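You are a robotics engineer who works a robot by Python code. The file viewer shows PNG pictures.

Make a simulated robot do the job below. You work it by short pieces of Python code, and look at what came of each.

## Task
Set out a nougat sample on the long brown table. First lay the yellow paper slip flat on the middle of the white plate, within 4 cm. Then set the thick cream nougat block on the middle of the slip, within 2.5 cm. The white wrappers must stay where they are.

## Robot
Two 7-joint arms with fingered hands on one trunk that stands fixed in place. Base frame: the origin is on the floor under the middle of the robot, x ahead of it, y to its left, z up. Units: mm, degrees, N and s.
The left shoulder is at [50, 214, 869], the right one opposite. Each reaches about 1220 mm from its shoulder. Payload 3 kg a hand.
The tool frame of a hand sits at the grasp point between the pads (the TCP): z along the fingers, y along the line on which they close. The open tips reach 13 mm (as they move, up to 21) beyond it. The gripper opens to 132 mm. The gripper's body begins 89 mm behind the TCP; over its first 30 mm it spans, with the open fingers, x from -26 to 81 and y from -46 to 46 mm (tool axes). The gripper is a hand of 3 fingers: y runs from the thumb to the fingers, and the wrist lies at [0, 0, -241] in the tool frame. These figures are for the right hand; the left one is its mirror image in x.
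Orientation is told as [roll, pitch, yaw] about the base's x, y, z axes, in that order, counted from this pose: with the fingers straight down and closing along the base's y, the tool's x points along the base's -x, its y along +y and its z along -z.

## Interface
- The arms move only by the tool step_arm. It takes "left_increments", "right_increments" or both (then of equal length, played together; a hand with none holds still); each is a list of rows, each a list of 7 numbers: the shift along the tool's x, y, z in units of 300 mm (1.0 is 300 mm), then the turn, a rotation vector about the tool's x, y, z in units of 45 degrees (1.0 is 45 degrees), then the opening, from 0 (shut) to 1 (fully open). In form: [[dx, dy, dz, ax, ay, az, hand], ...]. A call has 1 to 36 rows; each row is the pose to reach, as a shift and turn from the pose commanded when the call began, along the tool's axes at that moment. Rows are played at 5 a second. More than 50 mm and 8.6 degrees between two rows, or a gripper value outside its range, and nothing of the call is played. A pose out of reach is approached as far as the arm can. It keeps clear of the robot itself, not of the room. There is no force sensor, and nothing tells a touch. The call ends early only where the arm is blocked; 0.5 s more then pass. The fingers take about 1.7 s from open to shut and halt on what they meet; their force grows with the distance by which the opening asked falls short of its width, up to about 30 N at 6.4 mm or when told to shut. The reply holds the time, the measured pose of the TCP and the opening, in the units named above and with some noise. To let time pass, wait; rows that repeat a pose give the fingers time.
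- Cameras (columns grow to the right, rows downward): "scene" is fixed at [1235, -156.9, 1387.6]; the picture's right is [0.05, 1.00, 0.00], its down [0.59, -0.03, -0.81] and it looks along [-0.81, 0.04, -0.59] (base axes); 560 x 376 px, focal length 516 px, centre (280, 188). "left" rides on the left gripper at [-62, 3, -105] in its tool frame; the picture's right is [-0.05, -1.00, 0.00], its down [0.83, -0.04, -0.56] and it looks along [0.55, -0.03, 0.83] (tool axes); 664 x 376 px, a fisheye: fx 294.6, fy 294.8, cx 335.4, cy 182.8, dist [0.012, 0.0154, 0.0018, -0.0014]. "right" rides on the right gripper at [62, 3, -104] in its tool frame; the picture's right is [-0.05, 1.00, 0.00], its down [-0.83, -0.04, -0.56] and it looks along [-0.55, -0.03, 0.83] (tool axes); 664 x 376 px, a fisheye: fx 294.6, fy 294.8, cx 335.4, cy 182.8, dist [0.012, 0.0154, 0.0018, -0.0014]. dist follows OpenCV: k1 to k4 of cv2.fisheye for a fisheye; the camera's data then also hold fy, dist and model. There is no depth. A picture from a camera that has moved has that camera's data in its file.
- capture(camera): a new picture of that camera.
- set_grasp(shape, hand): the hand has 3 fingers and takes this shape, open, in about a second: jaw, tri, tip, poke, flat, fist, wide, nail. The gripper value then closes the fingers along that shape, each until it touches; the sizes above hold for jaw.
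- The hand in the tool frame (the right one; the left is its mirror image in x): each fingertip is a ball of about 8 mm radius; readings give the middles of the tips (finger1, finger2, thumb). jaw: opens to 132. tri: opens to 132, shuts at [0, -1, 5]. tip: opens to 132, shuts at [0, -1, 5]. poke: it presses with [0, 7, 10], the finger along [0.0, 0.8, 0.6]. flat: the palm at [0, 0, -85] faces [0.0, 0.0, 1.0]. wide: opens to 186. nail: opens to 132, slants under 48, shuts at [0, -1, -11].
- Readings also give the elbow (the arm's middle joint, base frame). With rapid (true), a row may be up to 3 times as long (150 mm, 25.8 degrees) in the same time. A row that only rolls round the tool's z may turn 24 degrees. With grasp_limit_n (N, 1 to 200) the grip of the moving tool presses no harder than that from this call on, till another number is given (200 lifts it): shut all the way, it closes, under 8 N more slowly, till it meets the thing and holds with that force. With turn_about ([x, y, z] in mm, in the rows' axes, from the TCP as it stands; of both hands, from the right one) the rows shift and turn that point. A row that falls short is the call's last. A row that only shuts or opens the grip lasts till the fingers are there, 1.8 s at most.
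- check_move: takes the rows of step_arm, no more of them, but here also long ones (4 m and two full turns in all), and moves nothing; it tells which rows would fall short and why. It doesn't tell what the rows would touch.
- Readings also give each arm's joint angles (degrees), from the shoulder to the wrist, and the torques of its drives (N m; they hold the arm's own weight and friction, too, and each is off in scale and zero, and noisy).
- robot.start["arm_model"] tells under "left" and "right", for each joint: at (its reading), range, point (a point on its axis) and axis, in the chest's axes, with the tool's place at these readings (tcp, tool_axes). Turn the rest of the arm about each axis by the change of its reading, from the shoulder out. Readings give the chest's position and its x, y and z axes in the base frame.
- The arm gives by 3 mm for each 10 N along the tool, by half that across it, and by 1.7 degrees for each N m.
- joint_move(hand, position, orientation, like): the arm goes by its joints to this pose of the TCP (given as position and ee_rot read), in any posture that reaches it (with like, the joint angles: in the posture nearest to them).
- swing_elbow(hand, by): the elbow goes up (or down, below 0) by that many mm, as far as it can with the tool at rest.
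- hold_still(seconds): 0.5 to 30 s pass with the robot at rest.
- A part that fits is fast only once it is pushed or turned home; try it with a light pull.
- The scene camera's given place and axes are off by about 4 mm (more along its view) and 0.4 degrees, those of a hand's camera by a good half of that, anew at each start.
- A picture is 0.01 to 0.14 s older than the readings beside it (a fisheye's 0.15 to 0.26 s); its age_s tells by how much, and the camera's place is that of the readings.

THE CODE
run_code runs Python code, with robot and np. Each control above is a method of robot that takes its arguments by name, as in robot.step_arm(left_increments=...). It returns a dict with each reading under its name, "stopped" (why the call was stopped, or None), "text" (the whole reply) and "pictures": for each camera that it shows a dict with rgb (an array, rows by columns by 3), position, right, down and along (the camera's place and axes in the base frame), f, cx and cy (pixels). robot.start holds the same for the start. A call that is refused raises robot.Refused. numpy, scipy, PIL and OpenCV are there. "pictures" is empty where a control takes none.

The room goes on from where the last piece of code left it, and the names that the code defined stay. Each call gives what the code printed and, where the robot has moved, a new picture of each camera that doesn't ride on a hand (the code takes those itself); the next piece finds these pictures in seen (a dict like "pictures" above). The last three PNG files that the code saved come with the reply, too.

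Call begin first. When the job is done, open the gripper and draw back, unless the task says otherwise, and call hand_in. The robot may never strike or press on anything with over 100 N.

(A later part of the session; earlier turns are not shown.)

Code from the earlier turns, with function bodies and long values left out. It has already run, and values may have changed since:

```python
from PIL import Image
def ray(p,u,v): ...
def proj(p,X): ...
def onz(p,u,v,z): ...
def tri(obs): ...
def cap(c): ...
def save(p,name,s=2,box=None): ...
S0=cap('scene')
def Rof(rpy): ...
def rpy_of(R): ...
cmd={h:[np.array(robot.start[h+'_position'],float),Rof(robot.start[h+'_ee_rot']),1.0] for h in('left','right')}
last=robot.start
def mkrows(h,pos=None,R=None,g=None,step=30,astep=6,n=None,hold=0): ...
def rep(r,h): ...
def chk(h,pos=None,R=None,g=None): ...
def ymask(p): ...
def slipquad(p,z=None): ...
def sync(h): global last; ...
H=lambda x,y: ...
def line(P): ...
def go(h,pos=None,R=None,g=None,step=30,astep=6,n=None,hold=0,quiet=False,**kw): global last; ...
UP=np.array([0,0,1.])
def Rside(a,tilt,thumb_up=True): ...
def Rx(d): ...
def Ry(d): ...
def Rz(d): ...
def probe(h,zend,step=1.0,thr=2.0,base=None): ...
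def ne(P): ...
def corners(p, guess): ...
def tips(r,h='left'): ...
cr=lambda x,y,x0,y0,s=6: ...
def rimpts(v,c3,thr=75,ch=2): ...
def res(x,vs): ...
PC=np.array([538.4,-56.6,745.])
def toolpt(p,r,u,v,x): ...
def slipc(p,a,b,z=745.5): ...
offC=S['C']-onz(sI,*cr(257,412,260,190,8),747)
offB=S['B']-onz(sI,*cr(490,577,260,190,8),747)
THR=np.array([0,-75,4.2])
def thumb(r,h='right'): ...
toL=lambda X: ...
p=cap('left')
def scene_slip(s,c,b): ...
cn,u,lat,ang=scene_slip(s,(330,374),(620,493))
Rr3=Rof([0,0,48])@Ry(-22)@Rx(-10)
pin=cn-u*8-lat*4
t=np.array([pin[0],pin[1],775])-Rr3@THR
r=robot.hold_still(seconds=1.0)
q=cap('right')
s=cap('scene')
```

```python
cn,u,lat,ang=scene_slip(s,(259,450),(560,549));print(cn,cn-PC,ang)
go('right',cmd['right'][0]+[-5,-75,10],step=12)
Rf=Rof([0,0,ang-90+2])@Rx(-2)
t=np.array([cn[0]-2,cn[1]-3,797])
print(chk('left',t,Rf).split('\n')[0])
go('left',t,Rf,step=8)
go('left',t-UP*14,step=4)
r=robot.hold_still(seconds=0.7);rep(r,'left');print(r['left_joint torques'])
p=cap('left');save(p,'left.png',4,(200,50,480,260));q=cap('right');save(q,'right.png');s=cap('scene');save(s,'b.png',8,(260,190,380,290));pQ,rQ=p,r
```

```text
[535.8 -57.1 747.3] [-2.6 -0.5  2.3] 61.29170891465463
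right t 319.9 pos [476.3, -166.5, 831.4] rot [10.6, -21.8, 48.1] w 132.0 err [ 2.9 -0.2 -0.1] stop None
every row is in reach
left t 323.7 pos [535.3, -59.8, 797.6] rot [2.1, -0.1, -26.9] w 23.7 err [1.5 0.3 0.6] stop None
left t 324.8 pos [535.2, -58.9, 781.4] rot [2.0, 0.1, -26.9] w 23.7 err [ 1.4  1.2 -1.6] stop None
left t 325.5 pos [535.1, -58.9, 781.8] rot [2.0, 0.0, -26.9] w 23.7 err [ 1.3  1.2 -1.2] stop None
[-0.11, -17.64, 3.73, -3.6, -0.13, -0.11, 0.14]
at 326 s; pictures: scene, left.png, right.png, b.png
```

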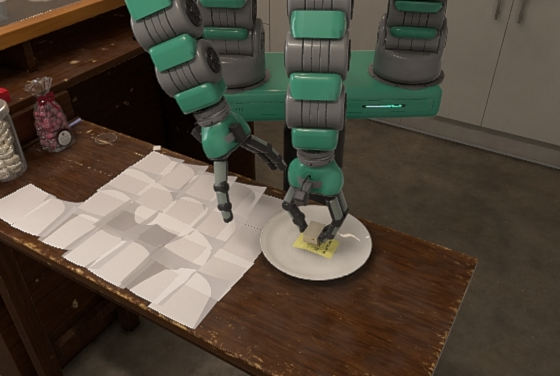

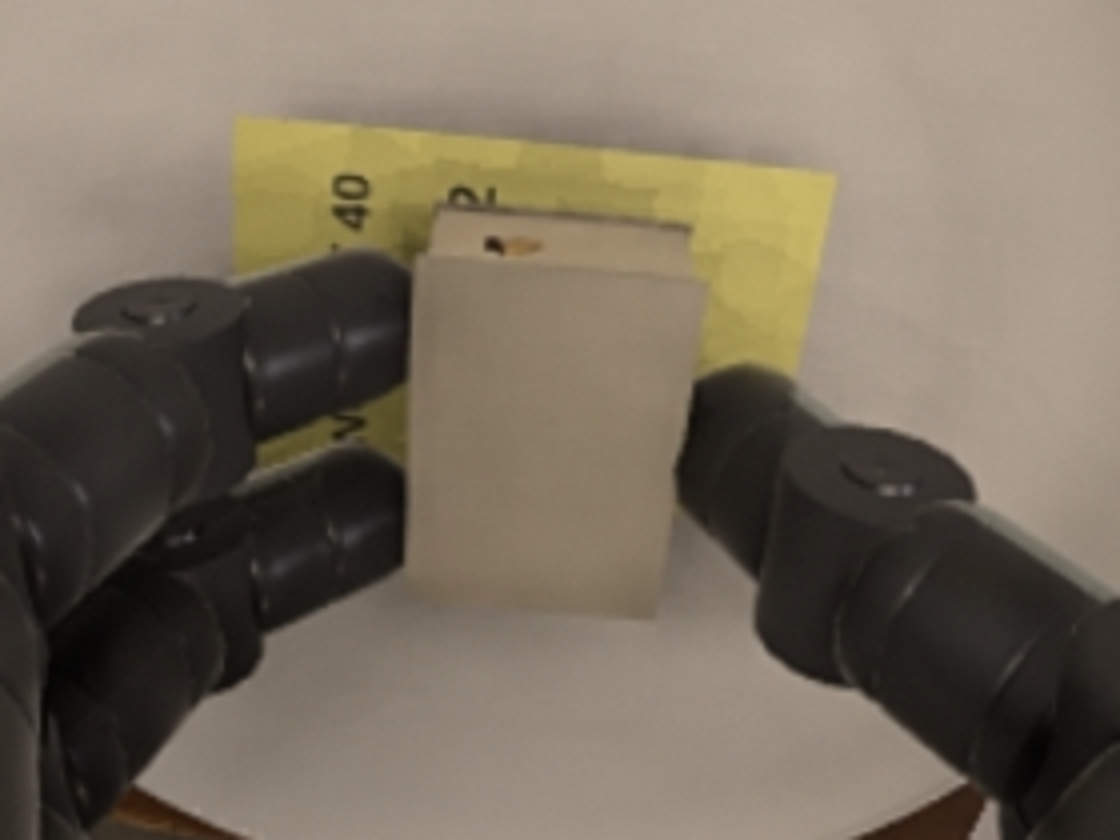

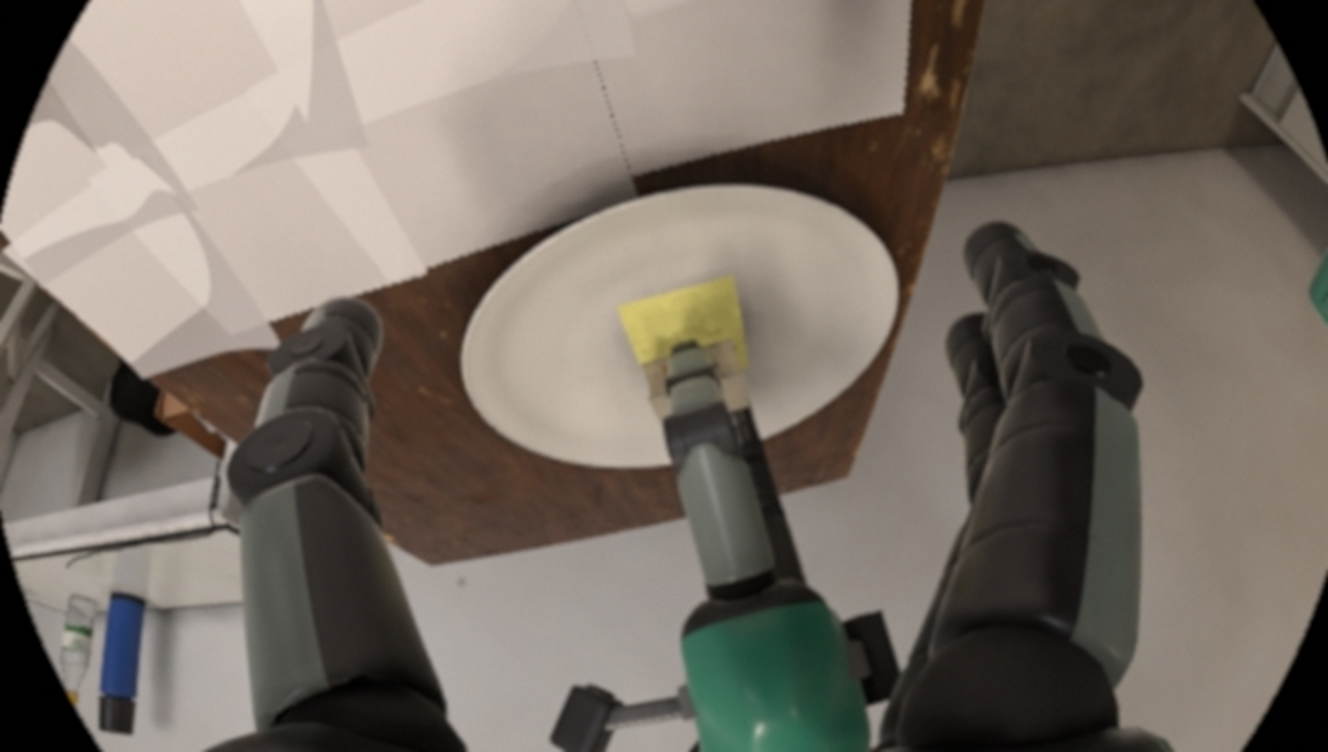

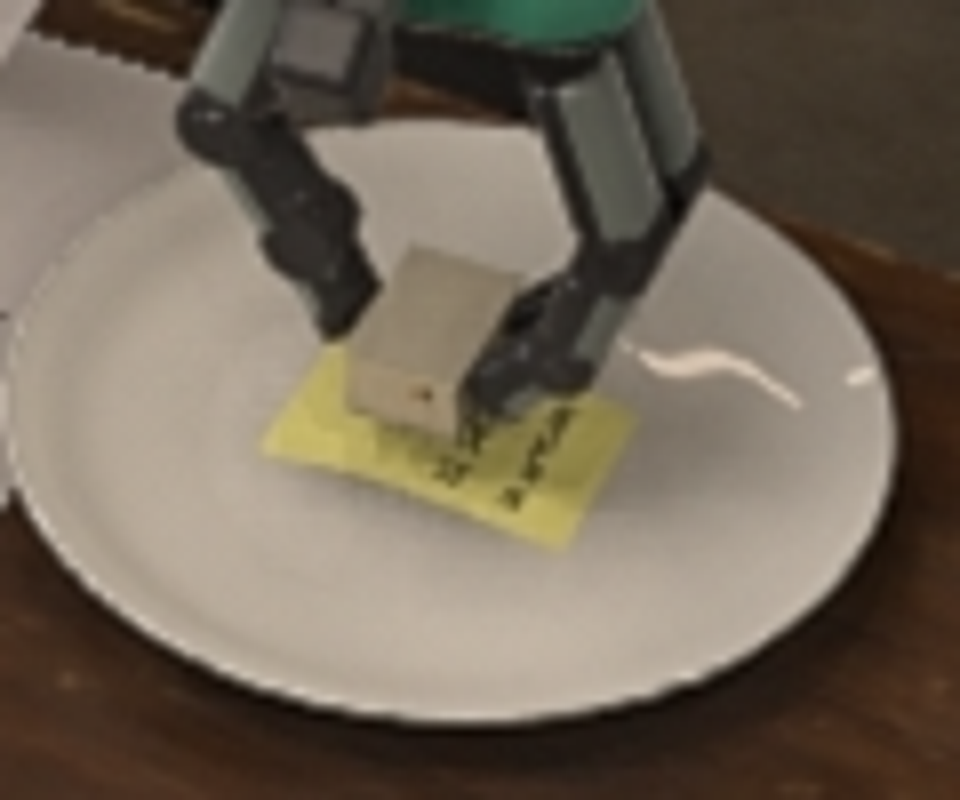

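```python
top=762.3+(rQ['left_position'][2]-764.6)
Bt=np.array([onz(pQ,*cr(a,b,200,50,4),top) for a,b in [(417,253),(710,284),(654,617),(405,594)]]);bc=Bt.mean(0)
b_,c_=onz(pQ,*cr(235,116,200,50,4),745.5),onz(pQ,*cr(838,174,200,50,4),745.5)
uu=(b_-c_)/np.linalg.norm(b_-c_);ll=np.array([-uu[1],uu[0],0]);sc=(b_+c_)/2+ll*25.2
off=sc-bc;off[2]=0;print(bc,sc,np.linalg.norm(b_-c_),off,[np.linalg.norm(Bt[i]-Bt[i-1]) for i in range(4)])
assert np.linalg.norm(off)<7
go('left',cmd['left'][0]+off-UP*6,n=3)
t=cmd['left'][0].copy();t[2]=766.8
go('left',t,n=4)
r=last;print(r['left_joint torques'])
p=cap('left');save(p,'left.png',4,(200,50,480,260));s=cap('scene');save(s,'b.png',8,(260,190,380,290))
```

```text
[537.7 -58.8 779.5] [538.9 -54.3 745.5] 74.40797857425292 [1.2 4.5 0. ] [np.float64(40.51547234685347), np.float64(28.21472582877187), np.float64(40.25732908081397), np.float64(28.2988721709811)]
left t 326.4 pos [536.9, -54.3, 776.1] rot [2.0, 0.0, -26.9] w 23.7 err [ 1.9  1.3 -0.9] stop None
left t 327.6 pos [536.3, -54.2, 765.4] rot [2.0, 0.1, -26.9] w 23.7 err [ 1.3  1.4 -1.4] stop None
[0.03, -18.33, 3.44, -3.19, 0.0, -0.09, 0.17]
at 328 s; pictures: scene, left.png, b.png
```

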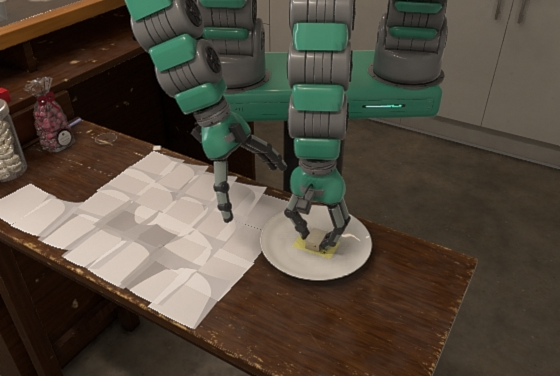

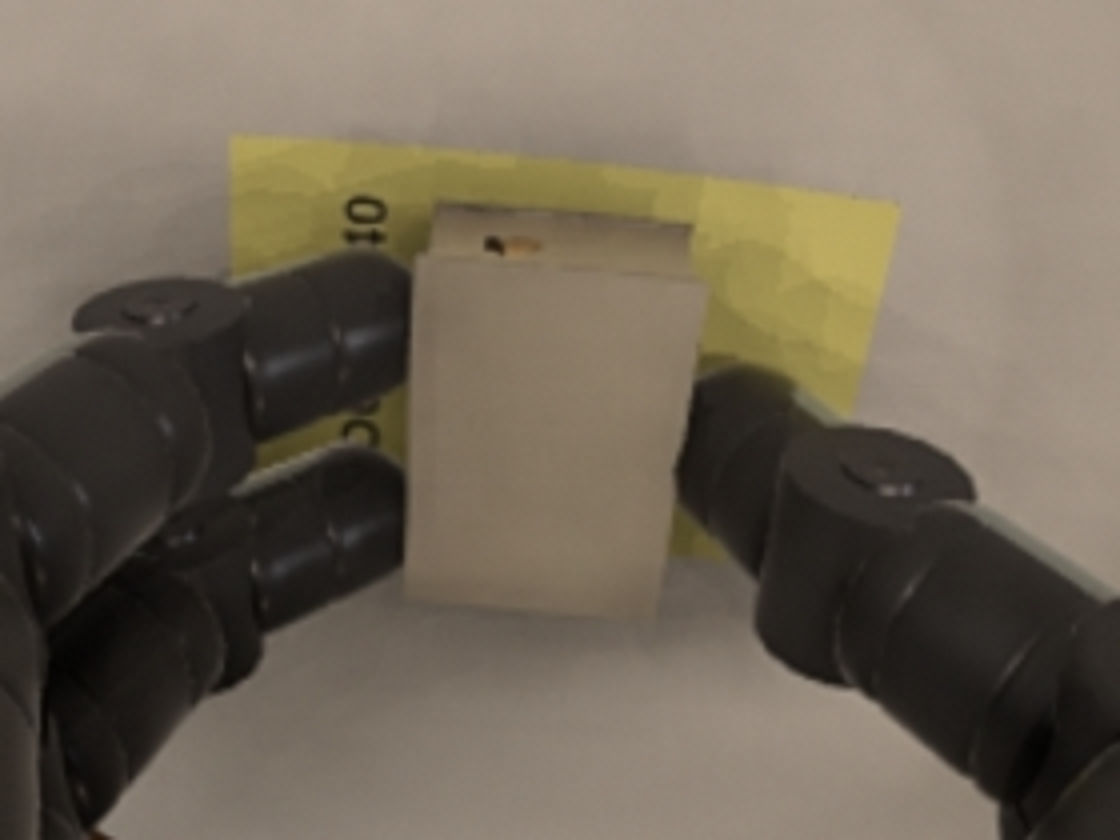

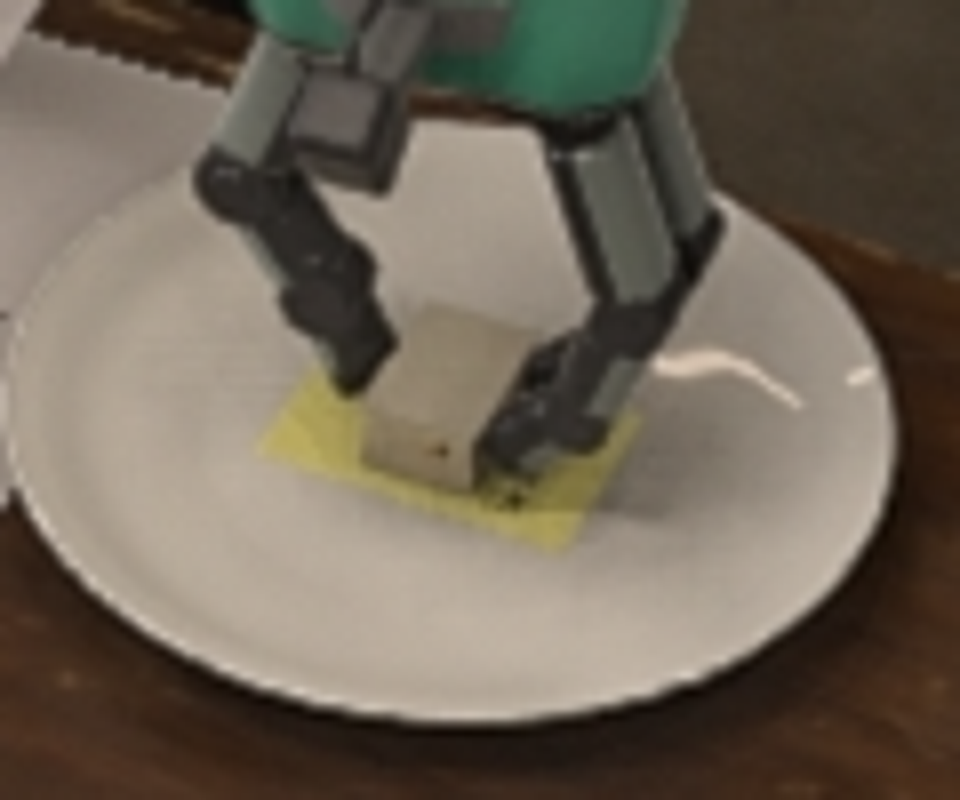

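```python
go('left',g=0.30,n=1,hold=3)
r=last;save(cap('left'),'a.png',4,(200,50,480,260))
go('left',cmd['left'][0]+UP*30,step=6)
go('left',cmd['left'][0]+UP*15,g=1.0,n=6,hold=3)
r=robot.hold_still(seconds=0.8);rep(r,'left')
p=cap('left');save(p,'left.png',5,(220,50,440,240));s=cap('scene');save(s,'b.png',8,(260,190,380,290));pR=p
```

```text
left t 329.3 pos [536.5, -54.2, 765.5] rot [2.0, 0.0, -26.9] w 37.9 err [ 1.5  1.4 -1.3] stop None
left t 330.9 pos [536.0, -55.2, 794.7] rot [2.0, 0.0, -26.9] w 37.9 err [ 1.   0.4 -2.1] stop None
left t 333.1 pos [535.3, -53.5, 810.2] rot [2.0, 0.0, -26.9] w 131.7 err [ 0.3  2.1 -1.6] stop None
left t 333.9 pos [535.3, -53.5, 810.3] rot [2.0, 0.0, -26.9] w 132.1 err [ 0.3  2.1 -1.5] stop None
at 334 s; pictures: scene, a.png, left.png, b.png
```

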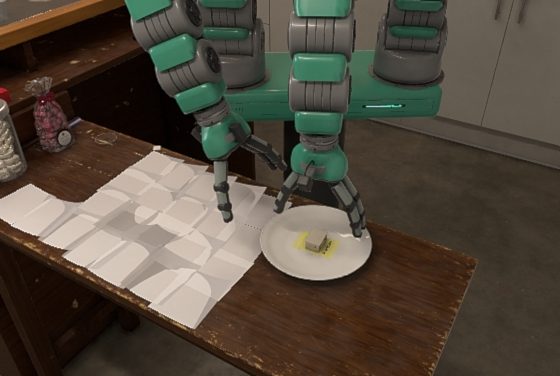

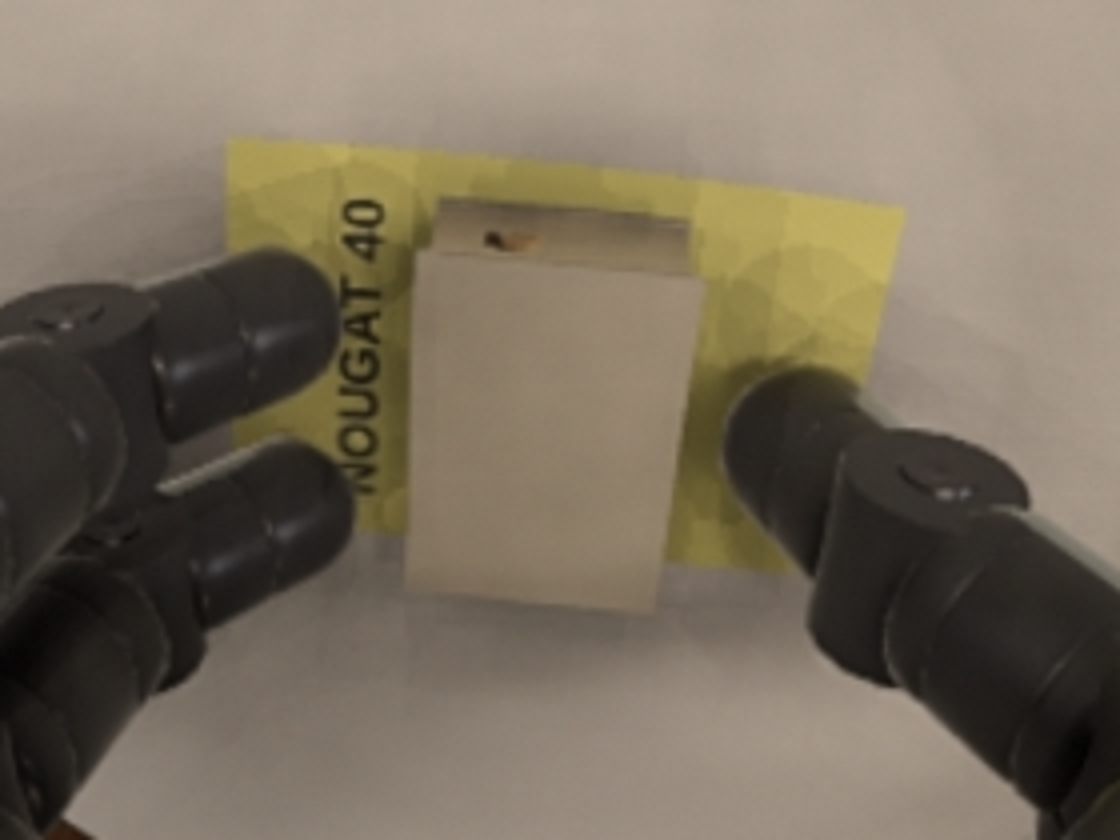

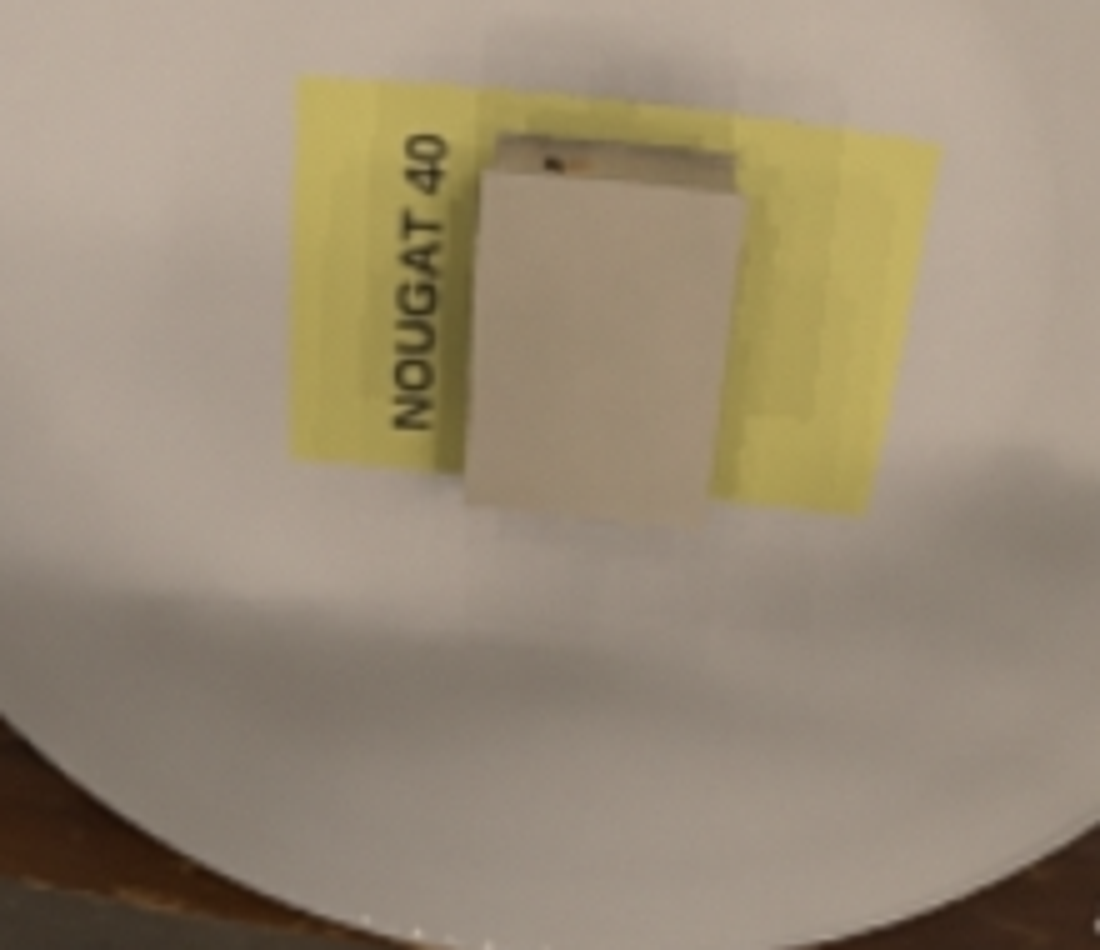

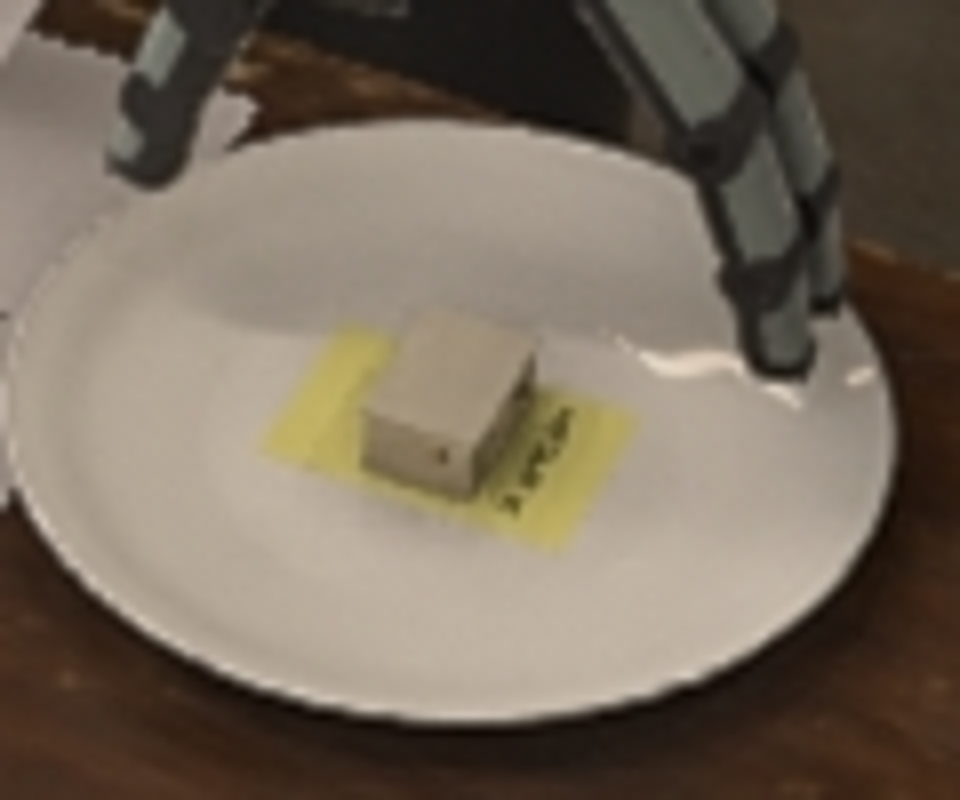

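```python
Sq=np.array([onz(pR,*cr(a,b,220,50,5),745) for a,b in [(298,74),(943,146),(866,518),(288,458)]])
Bt=np.array([onz(pR,*cr(a,b,220,50,5),762.3) for a,b in [(481,171),(746,196),(706,529),(464,503)]])
pR['rim']=rimpts(pR,[575,-75,750],thr=70)
print('slip',Sq.mean(0),[round(np.linalg.norm(Sq[i]-Sq[i-1]),1) for i in range(4)],'to plate',np.linalg.norm((Sq.mean(0)-PC)[:2]))
print('block to slip',np.linalg.norm((Bt.mean(0)-Sq.mean(0))[:2]))
sR=s
go('left',cmd['left'][0]+UP*70+[20,40,0],step=15)
print(chk('left',[667,165,977],Rof([0,0,-36])).split('\n')[0]);go('left',[667,165,977],Rof([0,0,-36]),step=20)
go('right',cmd['right'][0]+UP*70+[20,-30,0],step=15)
print(chk('right',[670,-410,987],Rof([0,0,-36])).split('\n')[0]);go('right',[670,-410,987],Rof([0,0,-36]),step=20)
robot.hold_still(seconds=10)
s=cap('scene');save(s,'b.png',8,(260,190,380,290))
dd=np.abs(s['rgb'].astype(int)-S0['rgb'].astype(int)).max(2)
Image.fromarray(np.clip(dd*3,0,255).astype(np.uint8)).resize((1120,752)).save('a.png')
m1=ymask(sR)[220:270,285:350]>35;m2=ymask(s)[220:270,285:350]>35;print(np.argwhere(m1).mean(0),np.argwhere(m2).mean(0))
```

```text
slip [537.6 -55.6 745. ] [np.float64(50.3), np.float64(75.6), np.float64(50.1), np.float64(75.8)] to plate 1.2356932502670275
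block to slip 0.43671663811885936
left t 335.6 pos [556.8, -15.5, 881.6] rot [1.9, 0.0, -27.0] w 132.1 err [ 1.8  0.1 -0.2] stop None
every row is in reach
left t 338.4 pos [667.5, 165.6, 977.0] rot [-0.1, 0.0, -35.9] w 132.1 err [0.5 0.6 0. ] stop None
right t 340.1 pos [495.4, -196.5, 902.7] rot [10.5, -21.8, 48.1] w 132.0 err [ 2.  -0.2  1.2] stop None
every row is in reach
right t 343.5 pos [674.0, -408.5, 985.5] rot [-0.2, 0.6, -35.8] w 132.0 err [ 4.   1.5 -1.5] stop None
[25.4 31.4] [25.3 31.6]
at 353 s; pictures: scene, b.png, a.png
```

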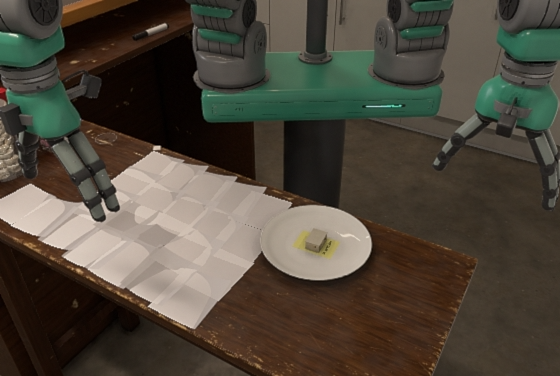

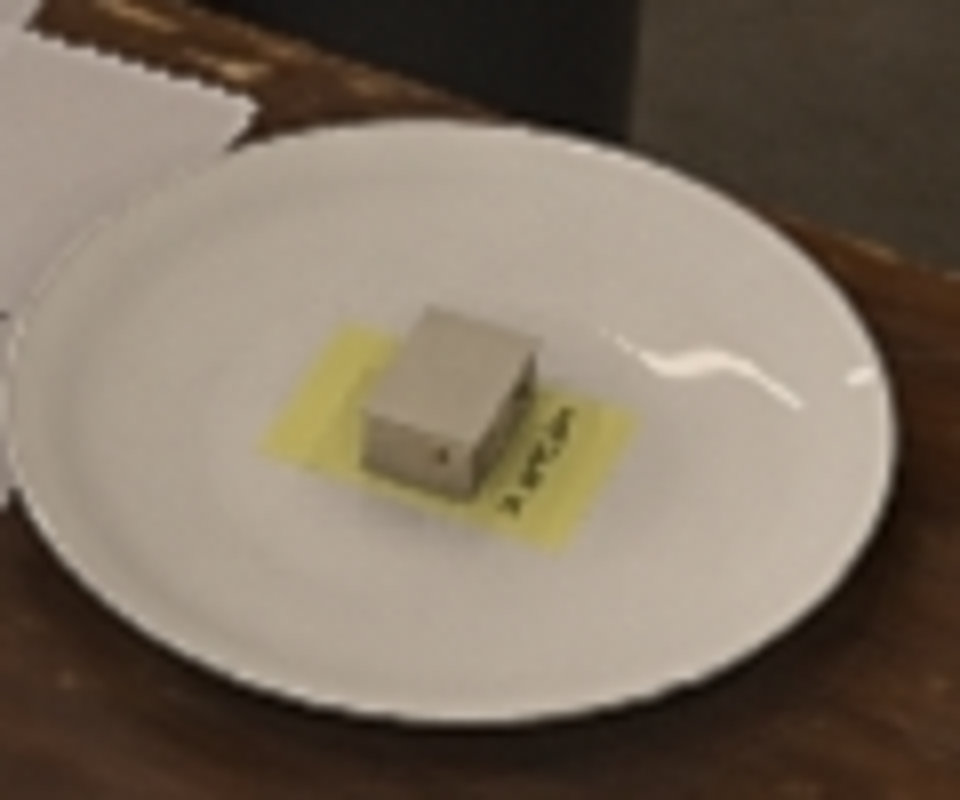

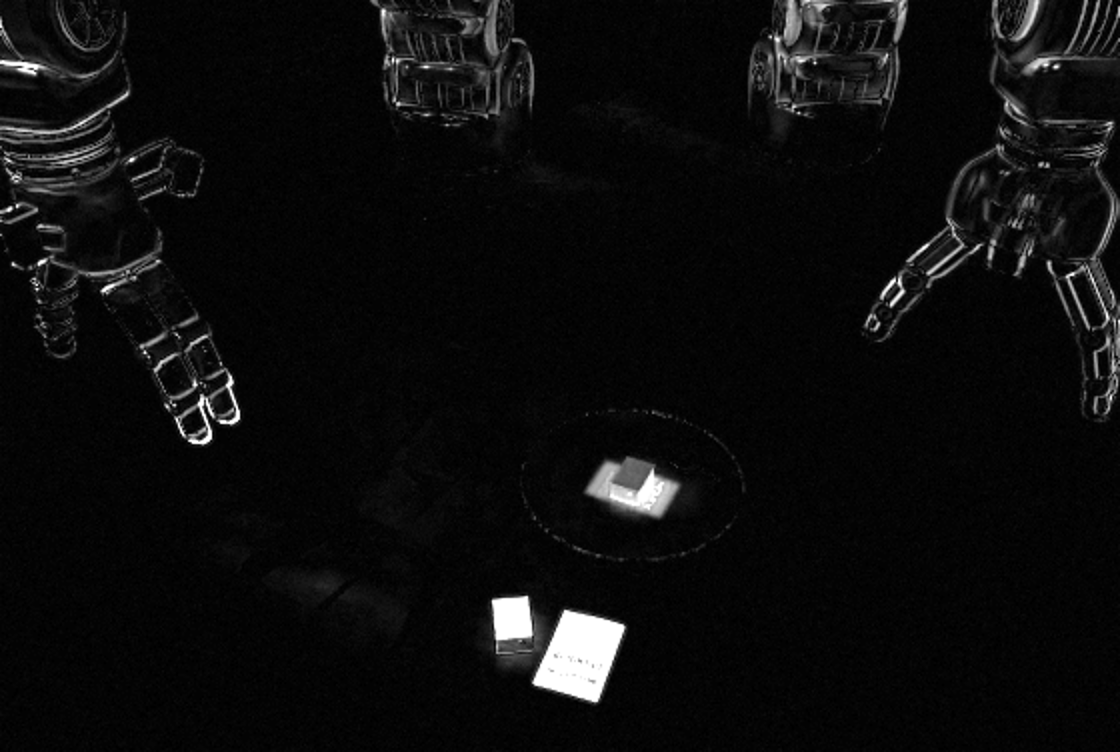

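Request:
hand_in()

```text
Handed in.
```

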